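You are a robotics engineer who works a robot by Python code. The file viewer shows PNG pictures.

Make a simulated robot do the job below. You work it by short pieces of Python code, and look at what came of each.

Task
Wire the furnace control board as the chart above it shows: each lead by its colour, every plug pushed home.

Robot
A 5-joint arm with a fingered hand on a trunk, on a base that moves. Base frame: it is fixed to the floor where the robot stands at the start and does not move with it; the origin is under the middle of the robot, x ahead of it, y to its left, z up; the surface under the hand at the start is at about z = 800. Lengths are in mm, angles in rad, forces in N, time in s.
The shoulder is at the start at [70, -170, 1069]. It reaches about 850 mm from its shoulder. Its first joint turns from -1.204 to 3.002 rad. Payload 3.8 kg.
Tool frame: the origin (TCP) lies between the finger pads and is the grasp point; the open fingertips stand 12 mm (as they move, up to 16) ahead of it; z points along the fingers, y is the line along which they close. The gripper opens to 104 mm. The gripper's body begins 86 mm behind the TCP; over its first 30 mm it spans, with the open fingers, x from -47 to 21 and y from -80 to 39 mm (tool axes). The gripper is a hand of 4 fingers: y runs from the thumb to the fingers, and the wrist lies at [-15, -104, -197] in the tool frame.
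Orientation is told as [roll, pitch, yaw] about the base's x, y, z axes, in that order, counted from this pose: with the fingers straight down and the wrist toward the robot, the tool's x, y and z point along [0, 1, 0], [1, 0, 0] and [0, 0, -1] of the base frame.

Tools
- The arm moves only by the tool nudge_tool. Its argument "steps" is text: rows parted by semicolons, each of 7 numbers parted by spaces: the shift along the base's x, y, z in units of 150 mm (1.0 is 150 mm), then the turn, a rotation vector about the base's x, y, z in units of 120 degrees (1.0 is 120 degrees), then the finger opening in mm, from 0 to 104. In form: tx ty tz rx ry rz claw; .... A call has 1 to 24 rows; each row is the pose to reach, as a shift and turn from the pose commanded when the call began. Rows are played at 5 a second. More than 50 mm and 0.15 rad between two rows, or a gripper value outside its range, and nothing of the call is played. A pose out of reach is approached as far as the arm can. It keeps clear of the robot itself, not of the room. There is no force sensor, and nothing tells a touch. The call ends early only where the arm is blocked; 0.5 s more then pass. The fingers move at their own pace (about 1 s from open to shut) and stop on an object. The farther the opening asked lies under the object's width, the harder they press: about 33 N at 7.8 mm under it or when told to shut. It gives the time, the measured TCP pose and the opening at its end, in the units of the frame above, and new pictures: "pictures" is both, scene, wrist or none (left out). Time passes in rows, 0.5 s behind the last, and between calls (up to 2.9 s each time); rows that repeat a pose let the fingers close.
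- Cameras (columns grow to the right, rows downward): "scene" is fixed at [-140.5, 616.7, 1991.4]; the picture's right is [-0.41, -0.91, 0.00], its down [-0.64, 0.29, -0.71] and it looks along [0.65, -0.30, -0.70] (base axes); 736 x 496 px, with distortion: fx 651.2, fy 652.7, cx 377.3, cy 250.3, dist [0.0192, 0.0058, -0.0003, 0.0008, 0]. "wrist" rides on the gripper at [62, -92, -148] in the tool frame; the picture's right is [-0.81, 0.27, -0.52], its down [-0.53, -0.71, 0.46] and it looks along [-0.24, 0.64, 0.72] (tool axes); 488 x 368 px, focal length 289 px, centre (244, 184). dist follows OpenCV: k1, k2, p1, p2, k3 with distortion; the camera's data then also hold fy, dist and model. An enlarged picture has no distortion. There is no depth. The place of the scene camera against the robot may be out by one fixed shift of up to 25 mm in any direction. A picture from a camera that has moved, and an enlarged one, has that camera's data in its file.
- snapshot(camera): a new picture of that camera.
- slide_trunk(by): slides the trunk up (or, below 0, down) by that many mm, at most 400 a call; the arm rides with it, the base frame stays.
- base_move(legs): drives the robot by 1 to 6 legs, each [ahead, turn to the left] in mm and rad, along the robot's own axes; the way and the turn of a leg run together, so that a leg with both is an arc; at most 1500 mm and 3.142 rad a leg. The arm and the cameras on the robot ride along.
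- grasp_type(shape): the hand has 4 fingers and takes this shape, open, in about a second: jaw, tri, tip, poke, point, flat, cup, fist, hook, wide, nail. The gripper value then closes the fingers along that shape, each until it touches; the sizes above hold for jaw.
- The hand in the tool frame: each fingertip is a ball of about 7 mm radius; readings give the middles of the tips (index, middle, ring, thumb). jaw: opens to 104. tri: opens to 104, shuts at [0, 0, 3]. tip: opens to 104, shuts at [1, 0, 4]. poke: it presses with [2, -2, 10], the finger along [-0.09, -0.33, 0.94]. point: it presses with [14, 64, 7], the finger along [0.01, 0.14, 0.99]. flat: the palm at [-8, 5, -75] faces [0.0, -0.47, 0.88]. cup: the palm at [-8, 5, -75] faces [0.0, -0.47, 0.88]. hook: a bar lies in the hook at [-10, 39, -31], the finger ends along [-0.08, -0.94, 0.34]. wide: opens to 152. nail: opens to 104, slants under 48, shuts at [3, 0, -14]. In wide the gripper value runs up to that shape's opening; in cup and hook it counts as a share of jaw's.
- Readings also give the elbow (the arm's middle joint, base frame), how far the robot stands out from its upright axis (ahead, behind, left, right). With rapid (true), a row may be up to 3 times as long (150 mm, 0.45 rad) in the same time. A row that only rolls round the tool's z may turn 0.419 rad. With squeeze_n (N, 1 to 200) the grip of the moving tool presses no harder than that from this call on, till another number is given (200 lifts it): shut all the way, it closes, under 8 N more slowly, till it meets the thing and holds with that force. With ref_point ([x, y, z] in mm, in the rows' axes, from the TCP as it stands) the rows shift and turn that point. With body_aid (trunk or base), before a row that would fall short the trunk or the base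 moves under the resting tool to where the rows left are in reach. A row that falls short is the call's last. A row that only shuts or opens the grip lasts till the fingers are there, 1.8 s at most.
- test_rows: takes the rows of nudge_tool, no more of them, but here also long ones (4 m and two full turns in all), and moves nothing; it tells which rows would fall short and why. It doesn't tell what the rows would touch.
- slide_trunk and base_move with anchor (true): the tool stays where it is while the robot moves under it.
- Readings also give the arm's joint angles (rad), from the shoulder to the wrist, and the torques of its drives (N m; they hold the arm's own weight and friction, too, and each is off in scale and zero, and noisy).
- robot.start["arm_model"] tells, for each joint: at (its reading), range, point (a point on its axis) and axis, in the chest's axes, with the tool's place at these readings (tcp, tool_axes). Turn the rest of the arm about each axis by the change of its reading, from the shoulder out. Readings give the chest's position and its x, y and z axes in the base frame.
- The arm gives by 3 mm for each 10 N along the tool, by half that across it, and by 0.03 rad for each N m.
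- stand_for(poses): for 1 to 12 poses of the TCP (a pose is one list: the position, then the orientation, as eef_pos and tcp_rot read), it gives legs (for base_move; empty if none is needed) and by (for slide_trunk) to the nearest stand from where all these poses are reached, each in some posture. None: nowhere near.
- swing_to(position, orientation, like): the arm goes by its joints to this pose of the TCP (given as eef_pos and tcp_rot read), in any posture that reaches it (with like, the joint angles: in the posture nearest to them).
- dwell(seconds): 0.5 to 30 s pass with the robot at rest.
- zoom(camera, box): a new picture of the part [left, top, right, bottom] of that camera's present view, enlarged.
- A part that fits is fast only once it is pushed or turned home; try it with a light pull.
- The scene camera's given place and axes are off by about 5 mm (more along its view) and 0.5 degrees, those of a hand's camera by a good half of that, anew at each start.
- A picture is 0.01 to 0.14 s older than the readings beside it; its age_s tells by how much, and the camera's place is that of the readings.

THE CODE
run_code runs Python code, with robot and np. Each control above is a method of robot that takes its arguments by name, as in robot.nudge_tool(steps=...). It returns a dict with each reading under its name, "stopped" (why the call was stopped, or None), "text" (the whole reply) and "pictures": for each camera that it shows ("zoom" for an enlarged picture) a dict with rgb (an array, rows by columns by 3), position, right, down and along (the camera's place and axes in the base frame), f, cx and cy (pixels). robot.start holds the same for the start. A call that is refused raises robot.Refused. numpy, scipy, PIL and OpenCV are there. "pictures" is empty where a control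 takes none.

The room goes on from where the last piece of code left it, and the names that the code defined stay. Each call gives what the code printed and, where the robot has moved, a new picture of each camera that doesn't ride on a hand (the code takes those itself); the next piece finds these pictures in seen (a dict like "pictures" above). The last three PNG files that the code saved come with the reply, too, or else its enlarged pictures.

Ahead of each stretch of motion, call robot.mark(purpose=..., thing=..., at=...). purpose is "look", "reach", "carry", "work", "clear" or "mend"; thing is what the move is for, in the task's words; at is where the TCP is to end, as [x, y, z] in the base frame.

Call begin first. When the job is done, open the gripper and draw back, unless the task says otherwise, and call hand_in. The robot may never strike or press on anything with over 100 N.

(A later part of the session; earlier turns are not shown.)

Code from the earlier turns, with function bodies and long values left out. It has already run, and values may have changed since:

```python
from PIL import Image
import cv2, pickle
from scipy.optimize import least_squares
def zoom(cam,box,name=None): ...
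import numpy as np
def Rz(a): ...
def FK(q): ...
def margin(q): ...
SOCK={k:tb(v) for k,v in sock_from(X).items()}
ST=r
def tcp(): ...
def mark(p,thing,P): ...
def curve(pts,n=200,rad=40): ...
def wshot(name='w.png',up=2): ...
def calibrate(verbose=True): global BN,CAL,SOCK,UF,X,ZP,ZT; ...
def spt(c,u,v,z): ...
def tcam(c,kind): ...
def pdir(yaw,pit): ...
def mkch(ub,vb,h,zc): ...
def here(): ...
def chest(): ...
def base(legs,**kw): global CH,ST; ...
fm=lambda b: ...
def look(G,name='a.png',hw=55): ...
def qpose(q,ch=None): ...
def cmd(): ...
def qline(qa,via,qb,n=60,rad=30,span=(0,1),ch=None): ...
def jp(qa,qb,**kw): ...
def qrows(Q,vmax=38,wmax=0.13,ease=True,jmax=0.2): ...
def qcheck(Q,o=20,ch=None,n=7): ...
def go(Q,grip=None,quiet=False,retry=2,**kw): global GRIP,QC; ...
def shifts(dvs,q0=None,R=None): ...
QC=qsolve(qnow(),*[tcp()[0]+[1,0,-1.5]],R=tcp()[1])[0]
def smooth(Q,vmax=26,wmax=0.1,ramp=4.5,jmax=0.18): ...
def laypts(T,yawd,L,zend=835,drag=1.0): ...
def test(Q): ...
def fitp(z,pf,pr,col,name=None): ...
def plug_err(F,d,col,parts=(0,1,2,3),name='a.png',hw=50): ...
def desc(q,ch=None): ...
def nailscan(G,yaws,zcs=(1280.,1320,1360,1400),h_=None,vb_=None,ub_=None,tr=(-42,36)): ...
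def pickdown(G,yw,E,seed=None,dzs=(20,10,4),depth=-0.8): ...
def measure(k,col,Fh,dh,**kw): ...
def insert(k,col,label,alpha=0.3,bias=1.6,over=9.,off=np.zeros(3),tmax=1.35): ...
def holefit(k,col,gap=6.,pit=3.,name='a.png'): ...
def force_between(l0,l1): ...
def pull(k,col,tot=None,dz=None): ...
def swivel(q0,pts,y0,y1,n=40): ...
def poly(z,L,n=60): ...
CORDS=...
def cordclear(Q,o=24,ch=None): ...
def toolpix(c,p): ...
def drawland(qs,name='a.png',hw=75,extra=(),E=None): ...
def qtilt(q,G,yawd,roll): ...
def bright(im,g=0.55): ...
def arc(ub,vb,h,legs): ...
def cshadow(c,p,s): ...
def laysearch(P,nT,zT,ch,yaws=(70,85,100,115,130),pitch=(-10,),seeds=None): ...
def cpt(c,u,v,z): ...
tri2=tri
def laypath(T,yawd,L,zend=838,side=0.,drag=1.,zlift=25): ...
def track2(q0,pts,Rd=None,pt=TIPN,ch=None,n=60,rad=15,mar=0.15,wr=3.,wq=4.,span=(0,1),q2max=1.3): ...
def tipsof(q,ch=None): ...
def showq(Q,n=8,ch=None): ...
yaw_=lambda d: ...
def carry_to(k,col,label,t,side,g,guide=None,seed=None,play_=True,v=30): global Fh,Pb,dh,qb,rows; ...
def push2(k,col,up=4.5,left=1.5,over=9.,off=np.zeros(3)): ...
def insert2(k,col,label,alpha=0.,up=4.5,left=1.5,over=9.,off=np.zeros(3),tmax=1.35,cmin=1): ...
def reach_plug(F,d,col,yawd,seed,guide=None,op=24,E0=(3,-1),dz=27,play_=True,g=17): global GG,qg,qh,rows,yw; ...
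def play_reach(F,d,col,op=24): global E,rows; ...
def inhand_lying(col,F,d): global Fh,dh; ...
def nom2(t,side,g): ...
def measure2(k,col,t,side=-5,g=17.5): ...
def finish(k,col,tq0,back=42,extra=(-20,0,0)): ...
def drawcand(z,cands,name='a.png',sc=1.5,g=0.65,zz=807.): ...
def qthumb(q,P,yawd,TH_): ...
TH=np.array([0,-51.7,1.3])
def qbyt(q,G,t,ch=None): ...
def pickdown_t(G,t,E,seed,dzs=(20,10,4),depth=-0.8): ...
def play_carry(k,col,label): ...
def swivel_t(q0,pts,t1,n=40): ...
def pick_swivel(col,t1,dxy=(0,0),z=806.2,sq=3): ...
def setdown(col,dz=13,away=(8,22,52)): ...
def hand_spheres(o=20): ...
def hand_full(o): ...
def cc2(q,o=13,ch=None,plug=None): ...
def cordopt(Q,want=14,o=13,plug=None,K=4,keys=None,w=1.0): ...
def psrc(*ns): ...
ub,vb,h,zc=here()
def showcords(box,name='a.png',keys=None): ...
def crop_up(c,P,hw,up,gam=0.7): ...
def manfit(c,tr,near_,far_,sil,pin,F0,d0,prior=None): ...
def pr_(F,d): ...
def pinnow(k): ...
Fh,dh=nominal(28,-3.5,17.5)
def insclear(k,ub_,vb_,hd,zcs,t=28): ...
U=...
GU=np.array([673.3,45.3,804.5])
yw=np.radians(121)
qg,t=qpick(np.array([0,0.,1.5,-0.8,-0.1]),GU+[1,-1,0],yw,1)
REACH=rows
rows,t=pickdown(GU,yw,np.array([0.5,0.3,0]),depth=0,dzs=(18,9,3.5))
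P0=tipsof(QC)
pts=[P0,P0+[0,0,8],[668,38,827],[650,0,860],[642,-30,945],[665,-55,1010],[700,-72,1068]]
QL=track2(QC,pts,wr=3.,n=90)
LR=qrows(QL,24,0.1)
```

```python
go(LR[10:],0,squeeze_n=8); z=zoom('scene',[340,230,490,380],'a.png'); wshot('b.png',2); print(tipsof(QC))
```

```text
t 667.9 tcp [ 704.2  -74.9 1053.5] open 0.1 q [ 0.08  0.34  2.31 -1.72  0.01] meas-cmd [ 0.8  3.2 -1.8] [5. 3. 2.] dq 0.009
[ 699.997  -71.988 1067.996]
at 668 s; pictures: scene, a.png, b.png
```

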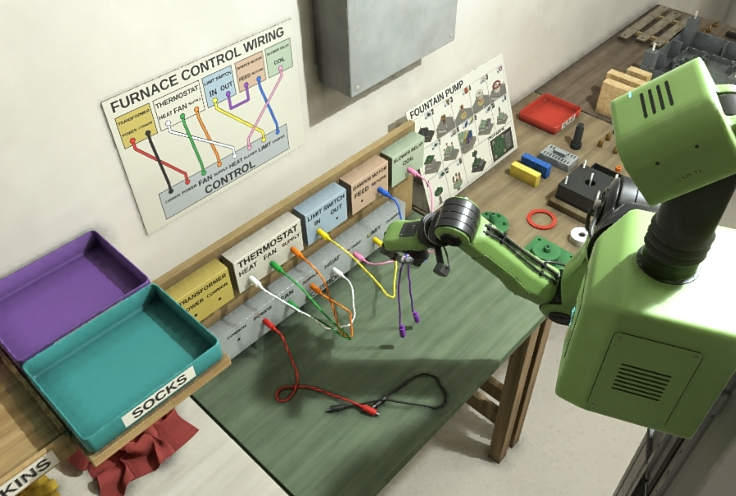

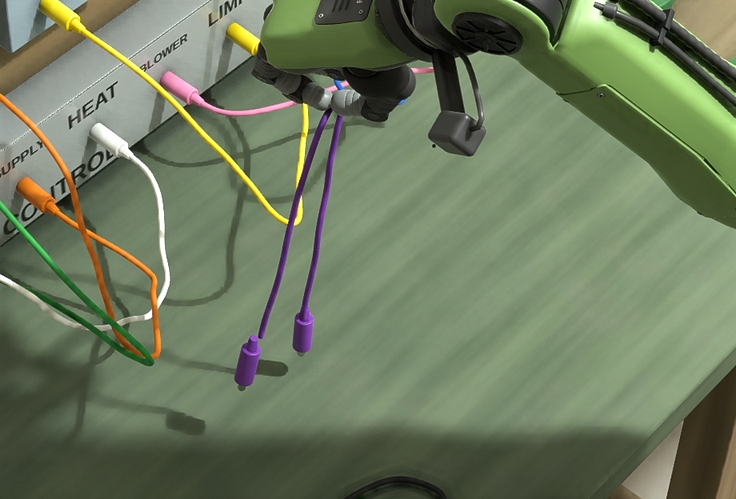

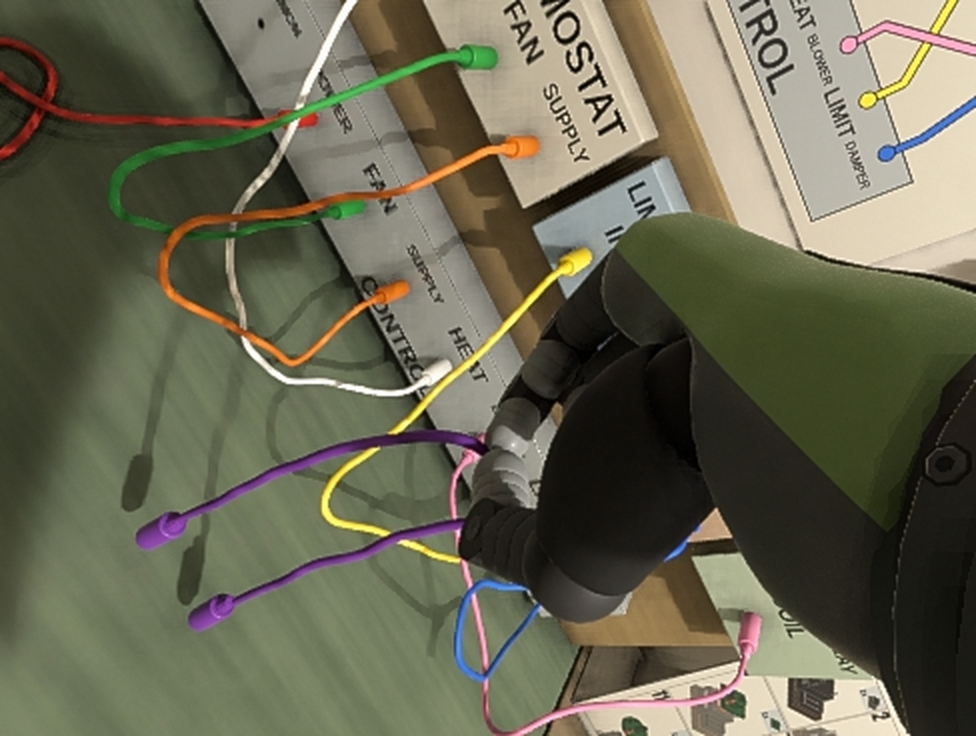

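```python
z=zoom('scene',[340,230,490,380],'a.png'); w=tcam(wshot('b.png',2),'w'); cz=tcam(z,'s')
print(tri2(cz,(246,372),w,(152/2,535/2),[700,-50,850]), tri2(cz,(303,335),w,(204/2,615/2),[700,-100,850]))
print(cshadow(cz,(243,385),(203,428)),cshadow(cz,(302,351),(286,370)))
```

```text
(array([745., -73., 739.]), np.float64(24.7)) (array([ 751., -145.,  716.]), np.float64(27.5))
(array([712.,  -0., 843.]), array([-2.4, -0.4])) (array([715., -62., 819.]), array([0., 0.]))
at 672 s; pictures: a.png, b.png
```

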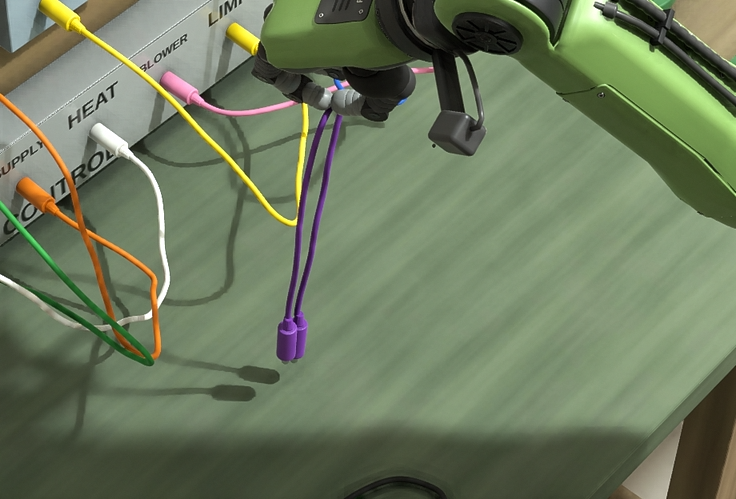

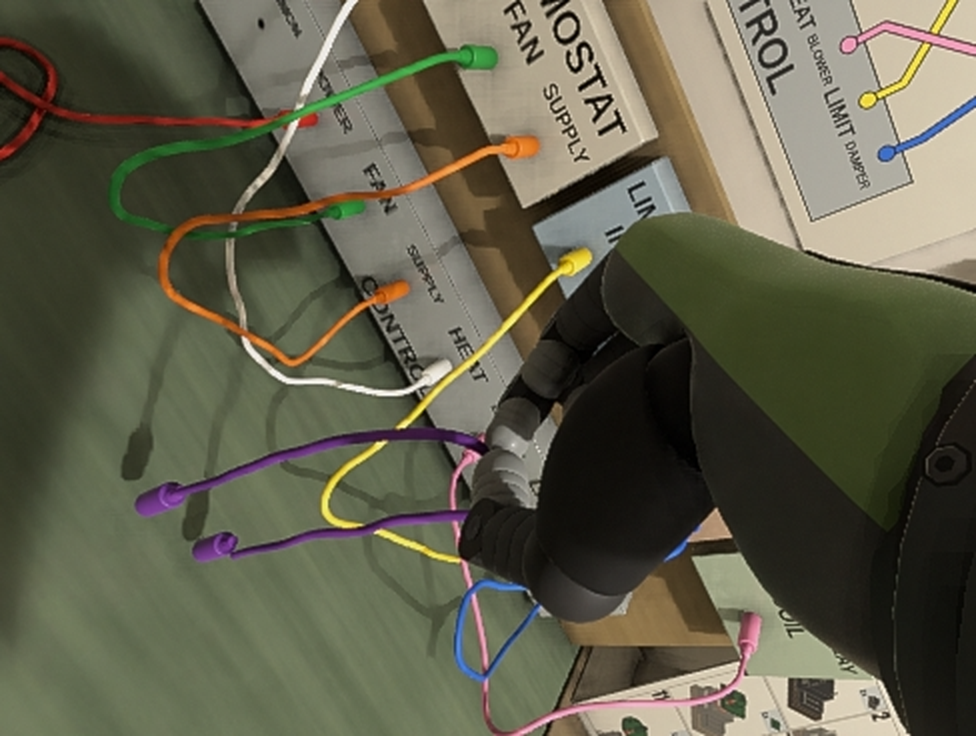

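```python
ims=[]
for i in range(6):
    z=zoom('scene',[360,290,450,350]); ims.append(cv2.resize(z['rgb'],(460,312)))
Image.fromarray(np.vstack([np.hstack(ims[:3]),np.hstack(ims[3:])])).save('a.png')
```

```text
at 675 s; pictures: a.png
```

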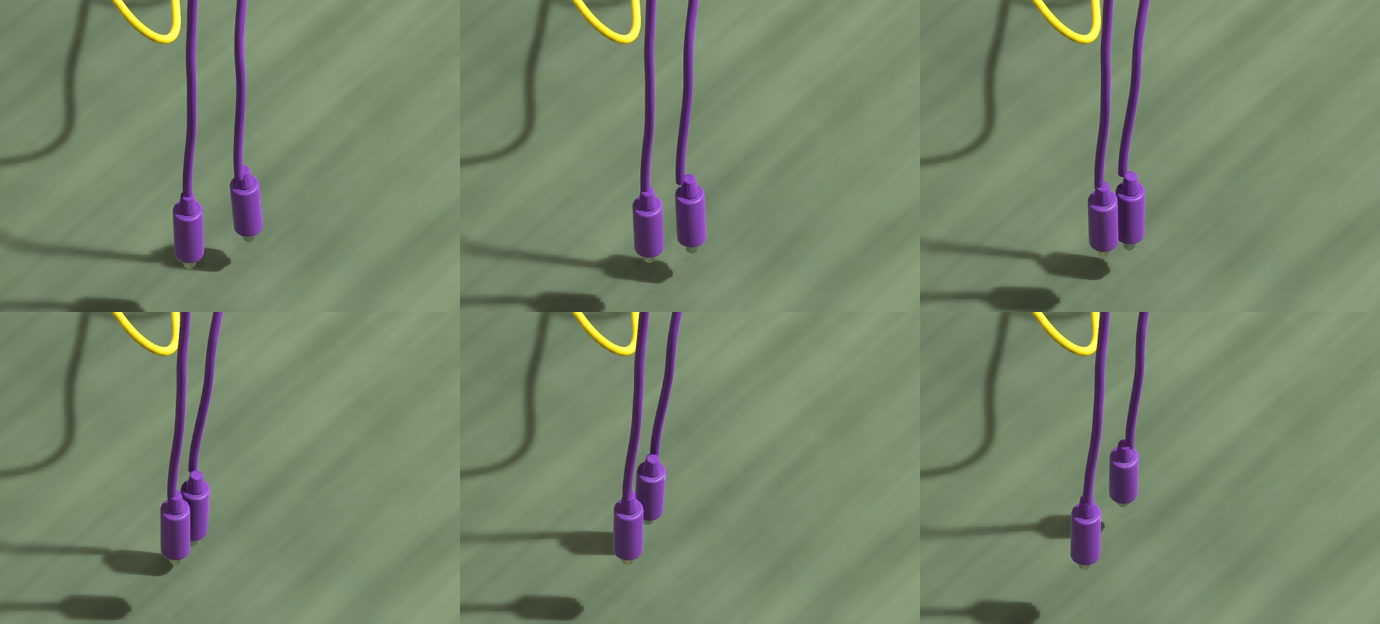

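```python
print(spt(z,210*1.6,228*1.6,818).round(0),spt(z,175*1.6,257*1.6,839).round(0))
ch33=mkch(ub,vb,np.radians(33),zc)
for G_ in ([730,-60],[730,-90],[730,-120],[715,-60],[715,-90],[700,-40]):
    q,y=qbyt(np.array([-0.3,0.3,1.6,-0.6,1.2]),np.r_[G_,805.5],29,ch33); q2=q; print('A',G_,round(y),margin(q).round(2),{k:int(v.min()) for k,v in cc2(q,24,ch33).items() if v.min()<60})
for G_ in ([690,-30],[690,-70],[710,-60]):
    q,y=qbyt(np.array([-0.3,0.3,1.7,-0.6,-0.2]),np.r_[G_,805.5],-28,ch33); print('B',G_,round(y),margin(q).round(2),{k:int(v.min()) for k,v in cc2(q,24,ch33).items() if v.min()<60})
z=showcords([230,200,470,370],'a.png')
```

```text
[708. -74. 818.] [697. -39. 839.]
A [730, -60] 71 0.6 {'white': 59, 'yellow': 15}
A [730, -90] 69 0.66 {'yellow': 20}
A [730, -120] 68 0.72 {'yellow': 33}
A [715, -60] 72 0.6 {'yellow': 28}
A [715, -90] 71 0.66 {'yellow': 32}
A [700, -40] 75 0.56 {'yellow': 47}
B [690, -30] 142 0.47 {'orange': 48}
B [690, -70] 140 0.56 {}
B [710, -60] 138 0.54 {'white': 51, 'orange': 52, 'yellow': 59}
at 678 s; pictures: a.png
```

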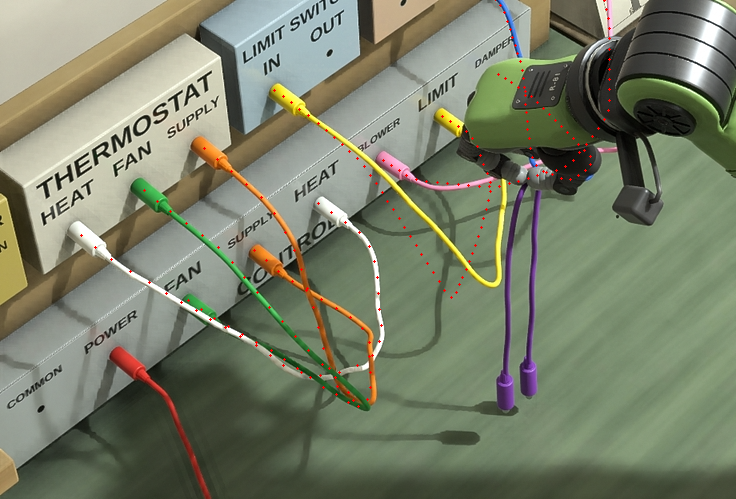

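```python
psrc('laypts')
CORDS['yellow']=curve([SOCK['IN'],SOCK['IN']-BN*42+[0,0,-3],spt(z,385,165,975),spt(z,440,235,920),spt(z,497,286,875),spt(z,503,200,862),SOCK['cLIMIT']-BN*42,SOCK['cLIMIT']],100,10)
print(CORDS['yellow'][::10].round(0),np.linalg.norm(np.diff(CORDS['yellow'],axis=0),axis=1).sum())
P1=tipsof(QC); M_=np.array([694,-50.]); D_=pdir(np.radians(246),0)[:2]
pts=[P1,[716,-68,1054],[716,-68,1044],[678,-70,1027]]+[np.r_[M_+D_*r_,z_] for r_,z_ in ((70,1018),(120,996),(170,955),(205,905),(226,862),(232,840))]
QD=track2(QC,pts,Rd=Rz(np.radians(-5))@qpose(qg)[1],wr=3.,n=90,rad=10); showq(QD); print(margin(QD).min(),cordclear(QD[::3],10))
r1=[QC]+list(track2(QC,pts[:4],wr=3.,n=8,rad=8)[1:]); QD=track2(r1[-1],pts[3:],Rd=Rz(np.radians(-5))@qpose(qg)[1],wr=3.,n=70,rad=15); r2=qrows(QD,26,0.1)
LAY=r1+r2; print(len(LAY),test(LAY[:24])); print(np.array([tipsof(q) for q in LAY]).round(0))
```

```text
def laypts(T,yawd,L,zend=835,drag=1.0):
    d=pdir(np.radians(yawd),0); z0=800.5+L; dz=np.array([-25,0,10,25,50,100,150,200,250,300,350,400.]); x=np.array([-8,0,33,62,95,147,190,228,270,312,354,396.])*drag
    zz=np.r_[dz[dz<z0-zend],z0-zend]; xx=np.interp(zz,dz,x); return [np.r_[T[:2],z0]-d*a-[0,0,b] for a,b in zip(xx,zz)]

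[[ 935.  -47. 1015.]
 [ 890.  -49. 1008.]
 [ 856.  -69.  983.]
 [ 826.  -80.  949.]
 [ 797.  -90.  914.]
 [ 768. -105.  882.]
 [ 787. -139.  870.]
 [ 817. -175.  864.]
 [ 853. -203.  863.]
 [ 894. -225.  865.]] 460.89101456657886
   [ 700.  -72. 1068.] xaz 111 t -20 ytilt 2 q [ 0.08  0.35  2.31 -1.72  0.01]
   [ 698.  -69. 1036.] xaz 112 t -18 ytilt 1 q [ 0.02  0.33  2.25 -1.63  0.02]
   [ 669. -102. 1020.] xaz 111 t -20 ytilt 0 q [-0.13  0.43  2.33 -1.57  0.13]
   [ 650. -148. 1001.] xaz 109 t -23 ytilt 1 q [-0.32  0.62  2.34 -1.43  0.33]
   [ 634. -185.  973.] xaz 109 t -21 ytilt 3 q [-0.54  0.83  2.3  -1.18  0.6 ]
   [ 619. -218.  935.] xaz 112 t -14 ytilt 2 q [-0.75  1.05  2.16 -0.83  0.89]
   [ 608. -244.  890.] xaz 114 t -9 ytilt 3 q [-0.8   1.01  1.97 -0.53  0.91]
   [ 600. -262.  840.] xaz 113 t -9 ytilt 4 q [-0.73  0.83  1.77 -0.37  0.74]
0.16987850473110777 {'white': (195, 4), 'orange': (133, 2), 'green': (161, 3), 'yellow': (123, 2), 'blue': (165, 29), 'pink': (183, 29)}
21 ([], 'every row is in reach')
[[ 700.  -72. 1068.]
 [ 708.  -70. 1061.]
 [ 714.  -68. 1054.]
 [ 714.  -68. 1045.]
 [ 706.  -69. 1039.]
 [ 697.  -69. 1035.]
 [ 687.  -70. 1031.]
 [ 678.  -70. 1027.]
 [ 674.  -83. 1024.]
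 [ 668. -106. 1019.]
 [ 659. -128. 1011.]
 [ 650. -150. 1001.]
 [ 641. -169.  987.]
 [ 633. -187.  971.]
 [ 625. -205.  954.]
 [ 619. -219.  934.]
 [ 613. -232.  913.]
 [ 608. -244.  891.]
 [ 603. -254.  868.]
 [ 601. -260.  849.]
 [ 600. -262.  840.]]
at 681 s; pictures: scene
```

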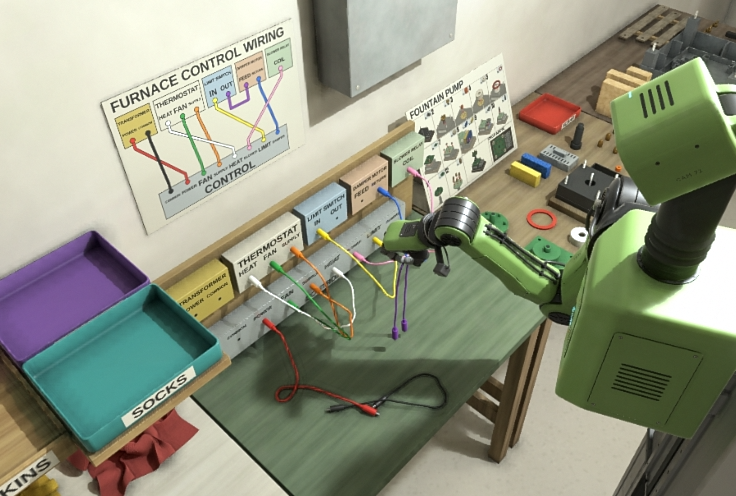

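```python
pts2=[tipsof(r1[-1])]+[p for p in laypts(M_,246+180,234,zend=840)[3:]]; print(np.array(pts2).round(0))
QD=track2(r1[-1],pts2,Rd=Rz(np.radians(-5))@qpose(qg)[1],wr=3.,n=70,rad=15); r2=qrows(QD,26,0.1)
LAY=r1+r2; r=test(LAY[:24]); print(len(LAY),r,margin(np.array(LAY)).min())
if not r[0] and len(LAY)<=24 and tipsof(LAY[-1])[1]<-200:
    mark('carry','purple lead',qpose(LAY[-1])[0]); go(LAY,0,squeeze_n=8); z=zoom('scene',[350,250,530,380],'a.png')
```

```text
[[ 678.  -70. 1027.]
 [ 669. -107. 1010.]
 [ 655. -137.  984.]
 [ 634. -184.  934.]
 [ 617. -224.  884.]
 [ 603. -254.  840.]]
20 ([], 'every row is in reach') 0.19819375438296172
t 688.6 tcp [ 606.5 -259.7  826.4] open 0.1 q [-0.71  0.81  1.79 -0.41  0.7 ] meas-cmd [ 0.3 -1.5  0. ] [ 5.  1. -3.] dq 0.007
at 689 s; pictures: scene, a.png
```

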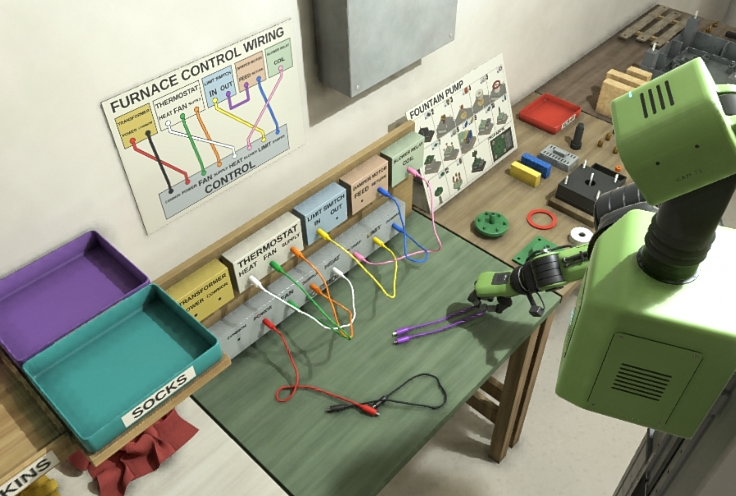

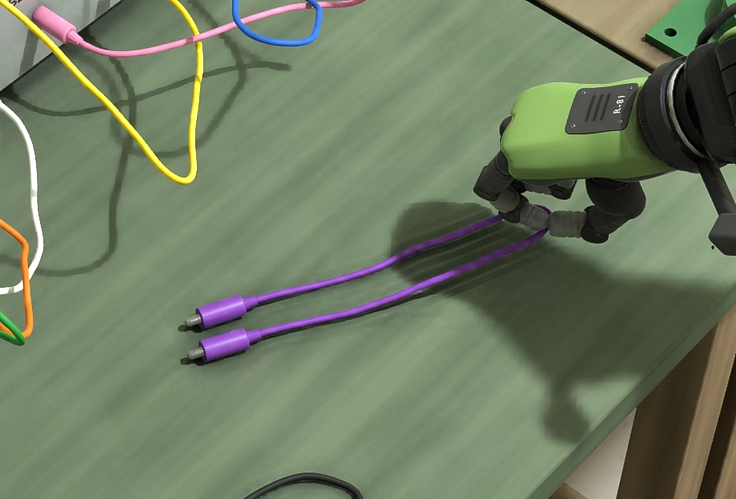

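```python
setdown('purple',dz=22,away=(10,25,50))
z=zoom('scene',[380,305,450,352],'a.png'); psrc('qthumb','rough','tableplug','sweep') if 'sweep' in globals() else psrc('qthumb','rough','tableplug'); print(TH)
```

```text
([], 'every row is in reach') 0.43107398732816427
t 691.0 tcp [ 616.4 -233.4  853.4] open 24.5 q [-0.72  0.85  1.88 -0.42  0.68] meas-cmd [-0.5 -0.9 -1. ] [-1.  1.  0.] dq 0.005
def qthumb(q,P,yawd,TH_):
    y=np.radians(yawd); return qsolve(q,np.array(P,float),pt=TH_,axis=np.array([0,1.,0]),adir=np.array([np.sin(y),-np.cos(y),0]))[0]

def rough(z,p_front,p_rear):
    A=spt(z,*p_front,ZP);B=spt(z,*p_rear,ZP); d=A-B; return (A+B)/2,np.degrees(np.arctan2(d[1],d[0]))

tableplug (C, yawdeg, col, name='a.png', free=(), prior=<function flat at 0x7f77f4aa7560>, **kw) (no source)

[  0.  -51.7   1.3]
at 691 s; pictures: scene, a.png
```

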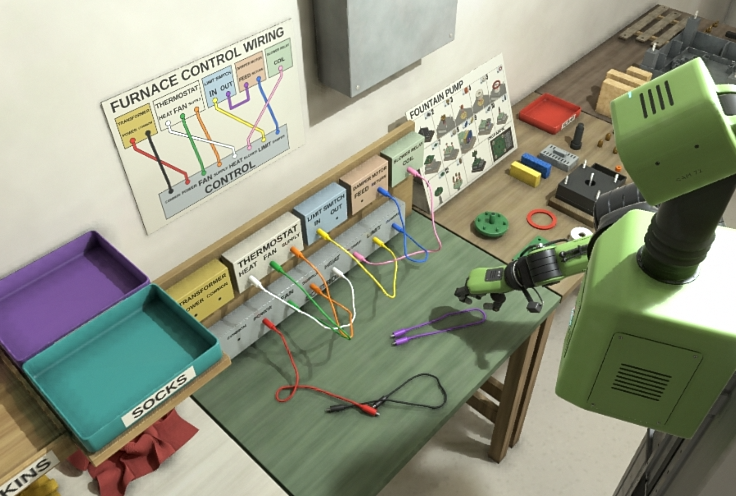

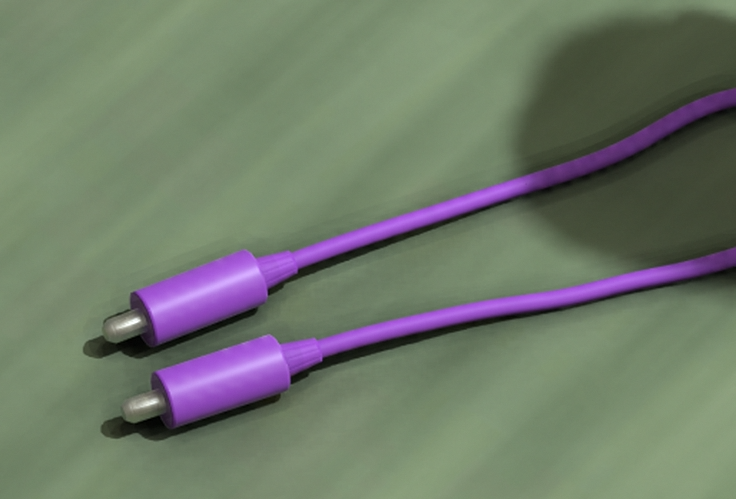

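```python
FA_,dA=fitp(z,(142,319),(255,277),'purple','a.png')[:2]; FB_,dB=fitp(z,(163,398),(280,362),'purple','b.png')[:2]
nA=np.array([-dA[1],dA[0],0]); print('sep',(FB_-FA_)@nA,'stagger',(FB_-FA_)@dA)
Pn=((FA_-33*dA)+(FB_-33*dB))/2; Pn[2]=808.5; print(Pn)
def hand88(o=88): return np.array([[6,o/2+7,2,8],[6,o/2+14,-22,9],[6,o/2+12,-48,10],[0,-o/2-7.7,1.3,8],[0,-o/2-12,-25,10],[3,-45,-80,20],[-11,38,-44,9.5],[-28,36,-50,9.5],[4,40,-68,11],[-13,32,-68,11],[-30,30,-72,11],[-12,10,-95,30],[65,-99,-156,19]])
def cc88(q,ch=None):
    P,R=qpose(q,ch); H=hand88(); pts=P+H[:,:3]@R.T
    return {k:int(((np.linalg.norm(pts[:,None]-C[None],axis=2)-H[:,3:]).min()-2.2)) for k,C in CORDS.items() if (np.linalg.norm(pts[:,None]-C[None],axis=2)-H[:,3:]).min()<60}, pts[0].round(0)
def qth2(q,P,t,roll,ch=None):
    c,Rc=ch or chest()
    def f(q):
        p,R,_,_=FK(q); R=Rc@R; return np.r_[Rc@p+c+R@TH-P,200*(R[2,1]-np.sin(np.radians(roll))),200*(R[2,0]-np.sin(np.radians(t)))]
    return least_squares(f,q).x
for t_ in (29,15,0):
    for ro in (0,6):
        q=qth2(np.array([-0.3,0.3,1.6,-0.6,1.0]),Pn,t_,ro,ch33); print(t_,ro,desc(q,ch33),cc88(q,ch33))
```

```text
F [723.813 -66.536 807.639] yaw,pitch [68.9  0.1] [] sd [0.14 0.11 0.17] [0.5 0.6] n [54] rms 0.4
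F [706.145 -53.077 807.628] yaw,pitch [65.  0.] [] sd [0.14 0.12 0.17] [0.5 0.6] n [52] rms 0.51
sep 21.333611489916272 stagger 6.179445598788464
[702.047 -90.146 808.5  ]
29 0 [ 749. -112.  810.] xaz 66 t 29 ytilt -0 q [-0.3   0.56  1.5  -0.53  1.54] ({'yellow': 2}, array([ 798., -128.,  811.]))
29 6 [ 751. -104.  815.] xaz 78 t 29 ytilt 6 q [-0.31  0.57  1.48 -0.36  1.4 ] ({'yellow': -1}, array([ 802., -111.,  822.]))
15 0 [ 750. -110.  810.] xaz 68 t 15 ytilt -0 q [-0.22  0.53  1.55 -0.82  1.3 ] ({'yellow': -6}, array([ 800., -123.,  809.]))
15 6 [753. -99. 815.] xaz 82 t 15 ytilt 6 q [-0.25  0.54  1.55 -0.63  1.14] ({'white': 53, 'yellow': -1}, array([ 804., -102.,  820.]))
0 0 [754. -95. 810.] xaz 85 t -0 ytilt -0 q [-0.12  0.47  1.54 -0.93  0.84] ({'white': 37, 'yellow': -11}, array([805., -94., 808.]))
0 6 [753. -86. 815.] xaz 95 t -0 ytilt 6 q [-0.18  0.48  1.57 -0.75  0.73] ({'white': 27, 'orange': 53, 'yellow': -6}, array([803., -75., 819.]))
at 691 s; pictures: a.png, b.png
```

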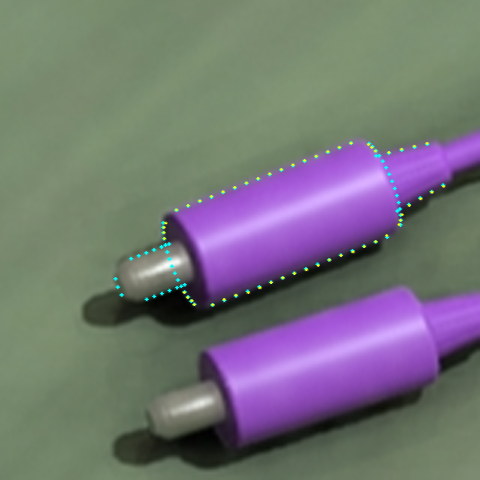

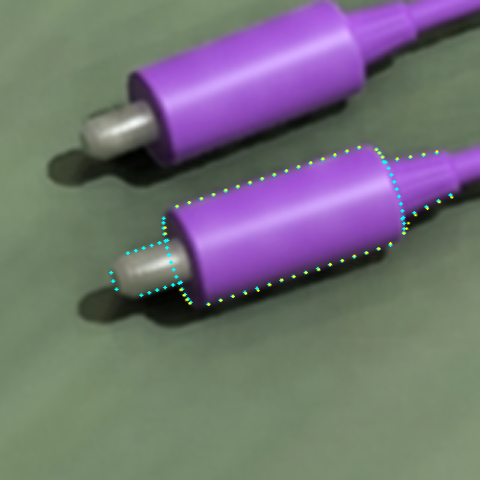

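```python
IX=np.array([6,50.5,2.0])
def qix(q,P,t,roll,ch=None,pt=None):
    c,Rc=ch or chest(); pt=IX if pt is None else pt
    def f(q):
        p,R,_,_=FK(q); R=Rc@R; return np.r_[Rc@p+c+R@pt-P,200*(R[2,1]-np.sin(np.radians(roll))),200*(R[2,0]-np.sin(np.radians(t)))]
    return least_squares(f,q).x
for t_ in (25,15,5):
    for ro in (-5,-8):
        for P in (Pn,Pn+46*nA):
            q=qix(np.array([-0.3,0.3,1.6,-0.6,1.0]),P,t_,ro,ch33); Pq,Rq=qpose(q,ch33); print(t_,ro,desc(q,ch33),margin(q).round(2),cc88(q,ch33)[0],'thumb',(Pq+Rq@TH).round(0))
print(desc(QC,ch33))
```

```text
25 -5 [652. -79. 812.] xaz 68 t 25 ytilt -5 q [-0.48  0.49  1.78 -0.69  1.44] 0.66 {'yellow': 52} thumb [604. -62. 816.]
25 -5 [609. -68. 812.] xaz 74 t 25 ytilt -5 q [-0.57  0.45  1.85 -0.64  1.34] 0.58 {} thumb [559. -56. 816.]
25 -8 [654. -74. 815.] xaz 61 t 25 ytilt -8 q [-0.45  0.47  1.8  -0.79  1.52] 0.64 {'yellow': 53} thumb [608. -52. 821.]
25 -8 [610. -64. 815.] xaz 68 t 25 ytilt -8 q [-0.55  0.43  1.87 -0.74  1.41] 0.61 {} thumb [561. -47. 821.]
15 -5 [652. -82. 813.] xaz 72 t 15 ytilt -5 q [-0.42  0.46  1.82 -0.9   1.27] 0.64 {'yellow': 48} thumb [603. -67. 817.]
15 -5 [609. -72. 813.] xaz 79 t 15 ytilt -5 q [-0.52  0.43  1.89 -0.84  1.16] 0.61 {} thumb [558. -63. 817.]
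15 -8 [654. -76. 816.] xaz 64 t 15 ytilt -8 q [-0.38  0.44  1.83 -1.01  1.35] 0.62 {'yellow': 48} thumb [607. -55. 822.]
15 -8 [609. -66. 816.] xaz 73 t 15 ytilt -8 q [-0.49  0.41  1.91 -0.94  1.23] 0.58 {} thumb [560. -53. 822.]
5 -5 [652. -88. 814.] xaz 81 t 5 ytilt -5 q [-0.38  0.45  1.83 -1.02  1.03] 0.63 {'yellow': 46} thumb [601. -80. 818.]
5 -5 [609. -79. 814.] xaz 89 t 5 ytilt -5 q [-0.48  0.42  1.91 -0.96  0.91] 0.6 {} thumb [557. -78. 818.]
5 -8 [652. -82. 817.] xaz 73 t 5 ytilt -8 q [-0.33  0.43  1.83 -1.14  1.1 ] 0.6 {'yellow': 44} thumb [603. -68. 823.]
5 -8 [609. -74. 817.] xaz 83 t 5 ytilt -8 q [-0.44  0.4   1.92 -1.07  0.97] 0.57 {} thumb [558. -68. 823.]
[ 649. -158.  854.] xaz 127 t -10 ytilt 7 q [-0.72  0.85  1.88 -0.42  0.68]
at 691 s; pictures: none, as the robot has not moved
```

```python
mark('reach','purple plug',[653,-78,815])
base([[0,np.radians(33)-h]]); ub,vb,h,zc=here(); print(ub,vb,np.degrees(h),zc,desc(QC))
qd=qix(np.array([-0.42,0.45,1.8,-0.85,1.4]),Pn,20,-7); qh=shifts([[0,0,24]],qd)[0]
Q=jp(QC,qh,o=88,cl=15); qcheck(Q,o=88); rows=qrows(Q,30,0.13); print(len(rows),test(rows),[cc88(q)[0] for q in rows[::2]])
```

```text
t 692.2 stopped: None | tcp [ 646.169 -159.178  854.1  ] open 24.5 | q [-0.723  0.852  1.88  -0.417  0.681] | chest [ 177.718    2.592 1380.5  ] h 32.97
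177.71798784067562 2.591678579892202 32.96754908506453 1380.5 [ 648. -157.  855.] xaz 127 t -10 ytilt 7 q [-0.72  0.85  1.88 -0.42  0.68]
margins [0.43 0.67 0.6  1.06 1.55] clear {'table': (39, 0)} path [(648, -157, 854), (649, -144, 851), (649, -130, 849), (650, -117, 846), (651, -103, 843), (652, -90, 841), (653, -76, 838)]
11 ([], 'every row is in reach') [{}, {'yellow': 55}, {'yellow': 48}, {'yellow': 45}, {'yellow': 46}, {'yellow': 47}]
at 692 s; pictures: scene
```

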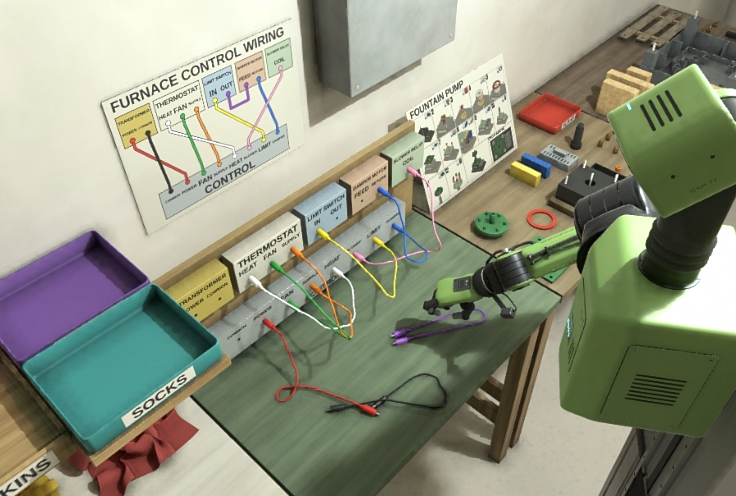

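```python
go(rows,88); print(ST['fingertips'])
IX=np.array(ST['fingertips'][0],float)
E=plug_err(FB_,dB,'purple',name='b.png')
P_,R_=tcp(); print('index',(P_+R_@IX).round(1),Pn)
look(Pn+[0,0,10],hw=70)
```

```text
t 694.9 tcp [654.1 -78.4 836.8] open 87.5 q [-0.45  0.5   1.9  -0.95  1.45] meas-cmd [ 0.7 -1.9 -1.7] [-2.  1.  3.] dq 0.003
[[-0.1, 51.1, 3.7], [-9.1, -3.5, -47.2], [-25.2, -6.6, -56.0], [-0.6, -51.8, 4.3]]
F [707.239 -53.695 807.565] yaw,pitch [64.8 -0.5] [] sd [0.11 0.07 0.17] [0.4 0.6] n [54] rms 0.85
reading error [-1.1  0.6 -0.1] true-cmd [-0.4 -1.3 -1.7]
index [700.9 -97.  827.6] [702.047 -90.146 808.5  ]
at 695 s; pictures: scene, b.png, a.png
```

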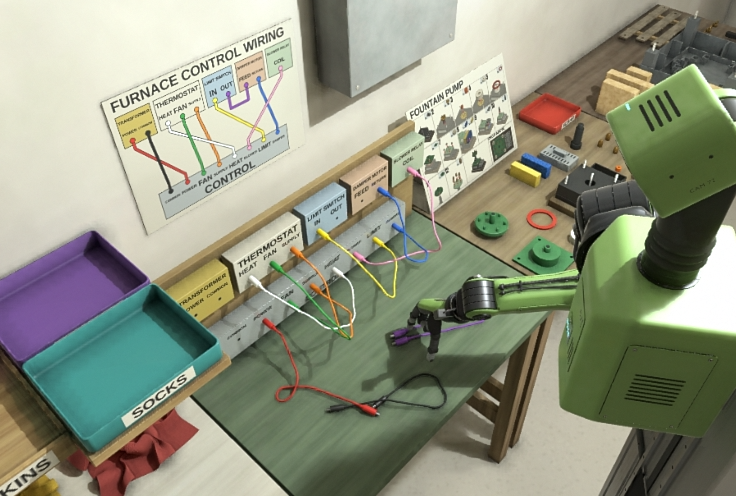

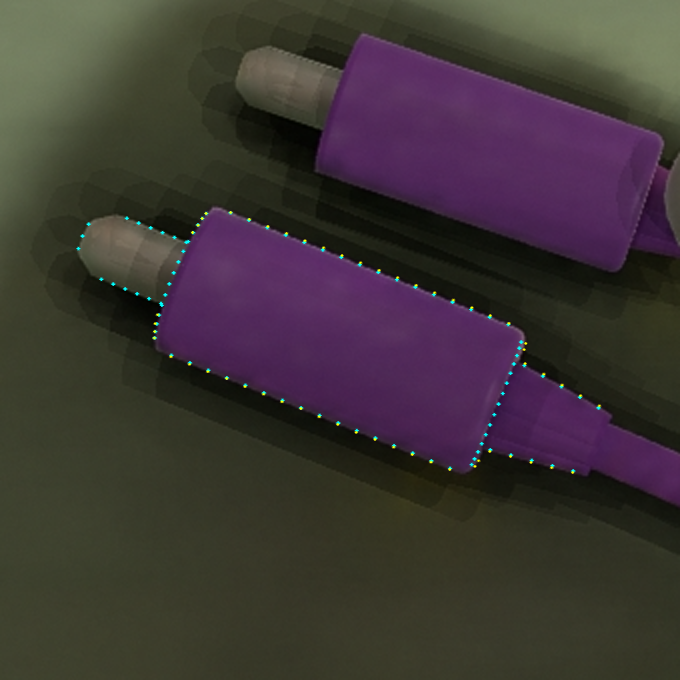

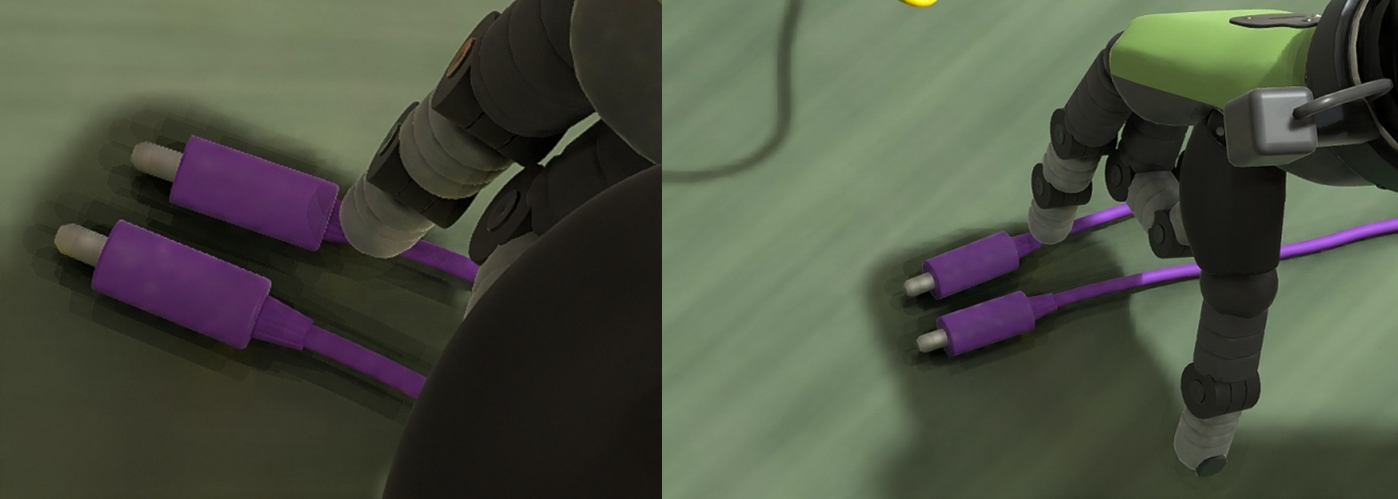

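```python
Pn=((FA_-37*dA)+(FB_-37*dB))/2; Pn[2]=808.8; P0=Pn-np.array([-0.6,-0.3,0])
rows=[]; q=QC
for P in [P0+[0,0,12],P0+[0,0,4],P0]+[P0+nA*s_+dA*0.08*s_ for s_ in (5,14,25,36,44,47)]:
    q=qix(q,P,20,-7); rows.append(q)
print(test(rows)); mark('work','nudge the second purple plug aside',qpose(rows[-1])[0]); go(rows,88)
z=zoom('scene',[380,305,470,365],'a.png')
```

```text
([], 'every row is in reach')
t 697.1 tcp [611.3 -62.2 819.1] open 87.5 q [-0.52  0.42  1.9  -0.83  1.29] meas-cmd [ 1.5 -1.5  0.6] [ 3. -3.  2.] dq 0.004
at 697 s; pictures: scene, a.png
```

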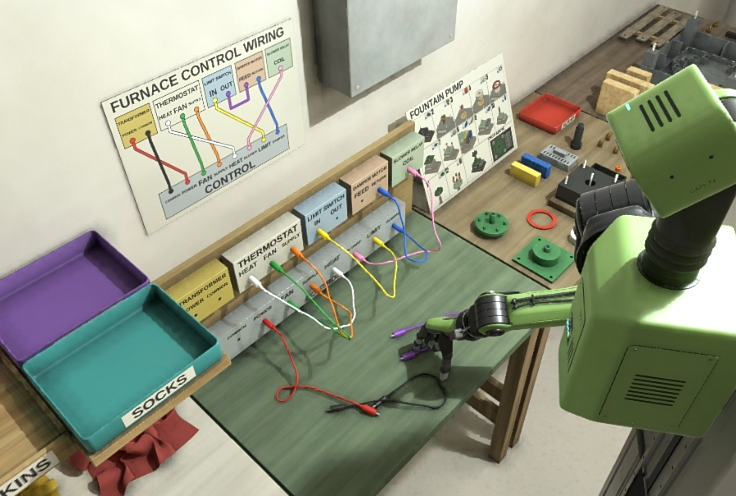

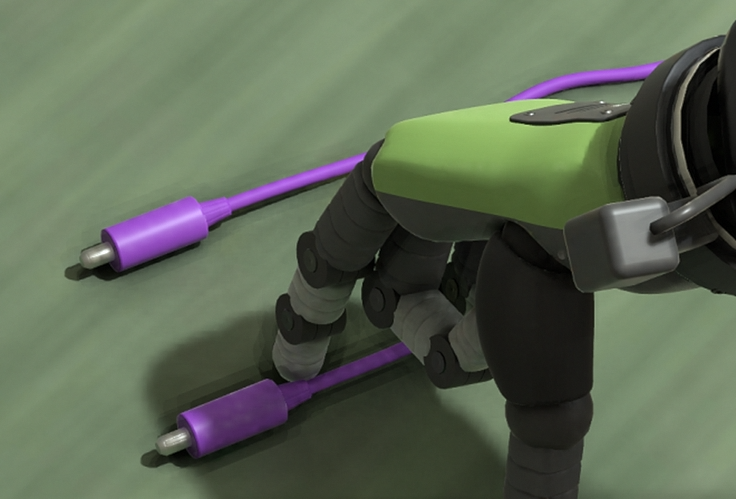

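```python
FA_,dA=fitp(z,(110,250),(200,218),'purple',None)[:2]; FB_,dB=fitp(z,(187,435),(280,402),'purple',None)[:2]
GG=FA_-17*dA; GG[2]=806.
qg,y_g=qbyt(np.array([-0.3,0.5,1.55,-0.55,1.45]),GG+[0.5,0.5,0],29.5); print(y_g,yaw_(dA),'sep',(FB_-17*dB-GG)@nA)
qh=shifts([[0,0,27]],qg)[0]; q1=shifts([[2,-1,18]])[0]
Q=np.vstack([qline(QC,[],q1,n=6),jp(q1,qh,o=24,cl=15)]); qcheck(Q,o=24); rows=qrows(smooth(Q) if False else Q,22,0.1); print(len(rows),test(rows),cordclear(qg,24),{k:int(v.min()) for k,v in cc2(qg,24).items()})
mark('reach','purple plug',qpose(qg)[0]); go(rows,[88]+[24]*(len(rows)-1))
E=plug_err(FA_,dA,'purple',name='b.png'); rows=pickdown_t(GG,29.5,E,QC); drawland([rows[-1]],E=E);
```

```text
F [723.917 -66.493 807.633] yaw,pitch [68.9  0. ] [] sd [0.14 0.11 0.17] [0.5 0.6] n [54] rms 0.41
F [665.69  -33.657 807.63 ] yaw,pitch [68.9  0. ] [] sd [0.14 0.11 0.17] [0.5 0.6] n [54] rms 0.55
70.76471670170334 68.86548468014313 sep 66.13902189717562
margins [0.62 0.59 0.55 1.12 1.55] clear {'table': (22, 0)} path [(609, -60, 818), (626, -63, 834), (645, -66, 831), (663, -69, 828), (682, -71, 825), (701, -74, 822), (720, -77, 819)]
8 ([], 'every row is in reach') {'white': (83, 0), 'orange': (103, 0), 'green': (150, 0), 'yellow': (27, 0), 'blue': (125, 0), 'pink': (119, 0)} {'white': 83, 'orange': 103, 'green': 150, 'yellow': 15, 'blue': 124, 'pink': 118}
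t 699.1 tcp [719.7 -76.  818.6] open 24.6 q [-0.35  0.52  1.62 -0.55  1.45] meas-cmd [-0.7  1.3 -0.8] [1. 2. 0.] dq 0.005
F [723.97 -66.85 807.58] yaw,pitch [68.6 -0.3] [] sd [0.12 0.07 0.17] [0.4 0.5] n [30] rms 0.48
reading error [ 0.   0.3 -0. ] true-cmd [-0.7  1.6 -0.8]
yaw 70.7
at 699 s; pictures: scene, b.png, a.png
```

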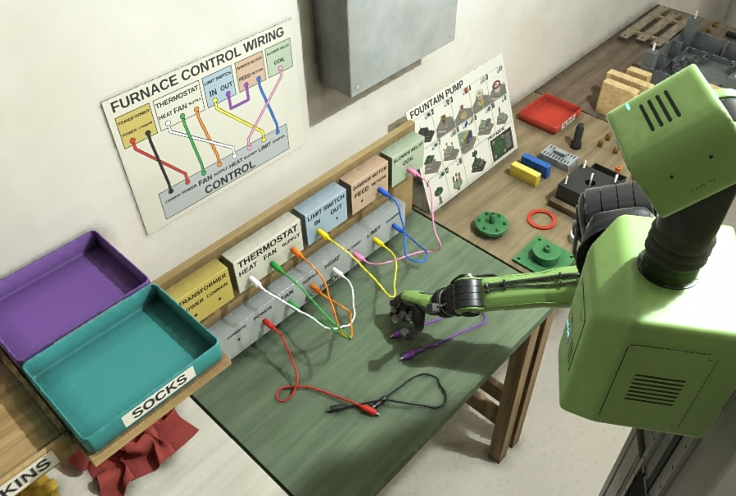

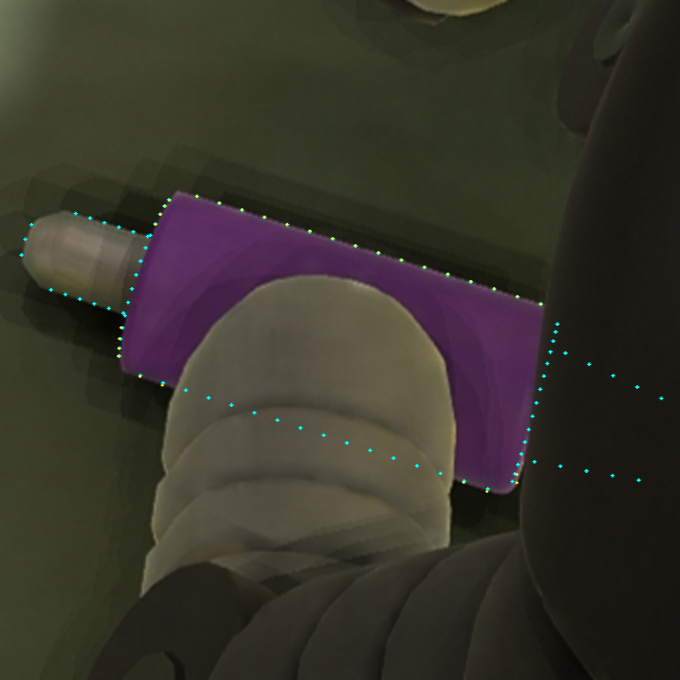

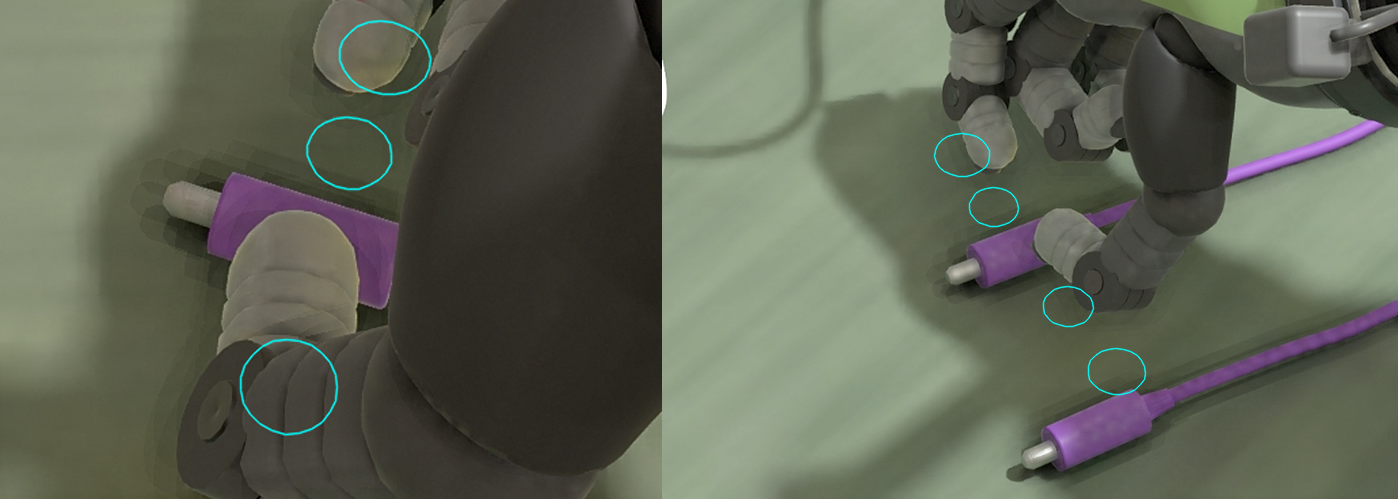

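```python
go(rows,24,quiet=True); go([QC]*4,0,squeeze_n=5)
t_,s_,g_=inhand_lying('purple',FA_,dA)
carry_to('FEED','purple','DAMPER MOTOR FEED',t_,s_,-g_,guide=[[700,-105,890],[725,-155,975],[815,-183,1008]],play_=False)
Qc=np.array([QC]+rows); print([ {k:int(v.min()) for k,v in cc2(q,13,plug=(Fh,dh)).items() if v.min()<25} for q in Qc])
```

```text
t 701.7 tcp [720.  -80.7 793.8] open 9.5 q [-0.31  0.48  1.5  -0.46  1.41] meas-cmd [-0.6 -1.3  2.2] [ 2. -4.  5.] dq 0.008
F [724.78 -66.82 807.61] yaw,pitch [69.1 -0.1] scene off [-0.61 -0.08] sd [0.1  0.05 0.15] [0.3 0.5] n [44, 42] rms 0.73
in tool [19.6  0.  -4.8]
t,side,grip (np.float64(29.8), np.float64(1.9), np.float64(-19.7))
margins [0.69 0.65 0.39 0.33 0.8 ] clear {'table': (-2, 0), 'dev': (33, 0), 'back': (75, 0)} path [(720, -79, 791), (711, -92, 853), (708, -118, 910), (728, -146, 960), (776, -170, 992), (834, -183, 1004), (899, -187, 1003)]
[ 899. -188. 1003.] xaz -2 t 30 ytilt -7 q [ 0.27  0.71  1.49 -1.62  2.17] {'white': (82, 5), 'orange': (98, 5), 'green': (142, 5), 'yellow': (2, 8), 'blue': (13, 88), 'pink': (104, 88)} flush {'white': (169, 0), 'orange': (173, 0), 'green': (217, 0), 'yellow': (95, 0), 'blue': (9, 0), 'pink': (103, 0)}
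16 ([], 'every row is in reach')
[{'yellow': 19}, {'yellow': 17}, {'yellow': 13}, {'yellow': 7}, {'yellow': 9}, {'yellow': 21}, {}, {}, {}, {}, {}, {}, {}, {}, {}, {'blue': 15}, {'blue': 12}]
at 702 s; pictures: scene, a.png
```

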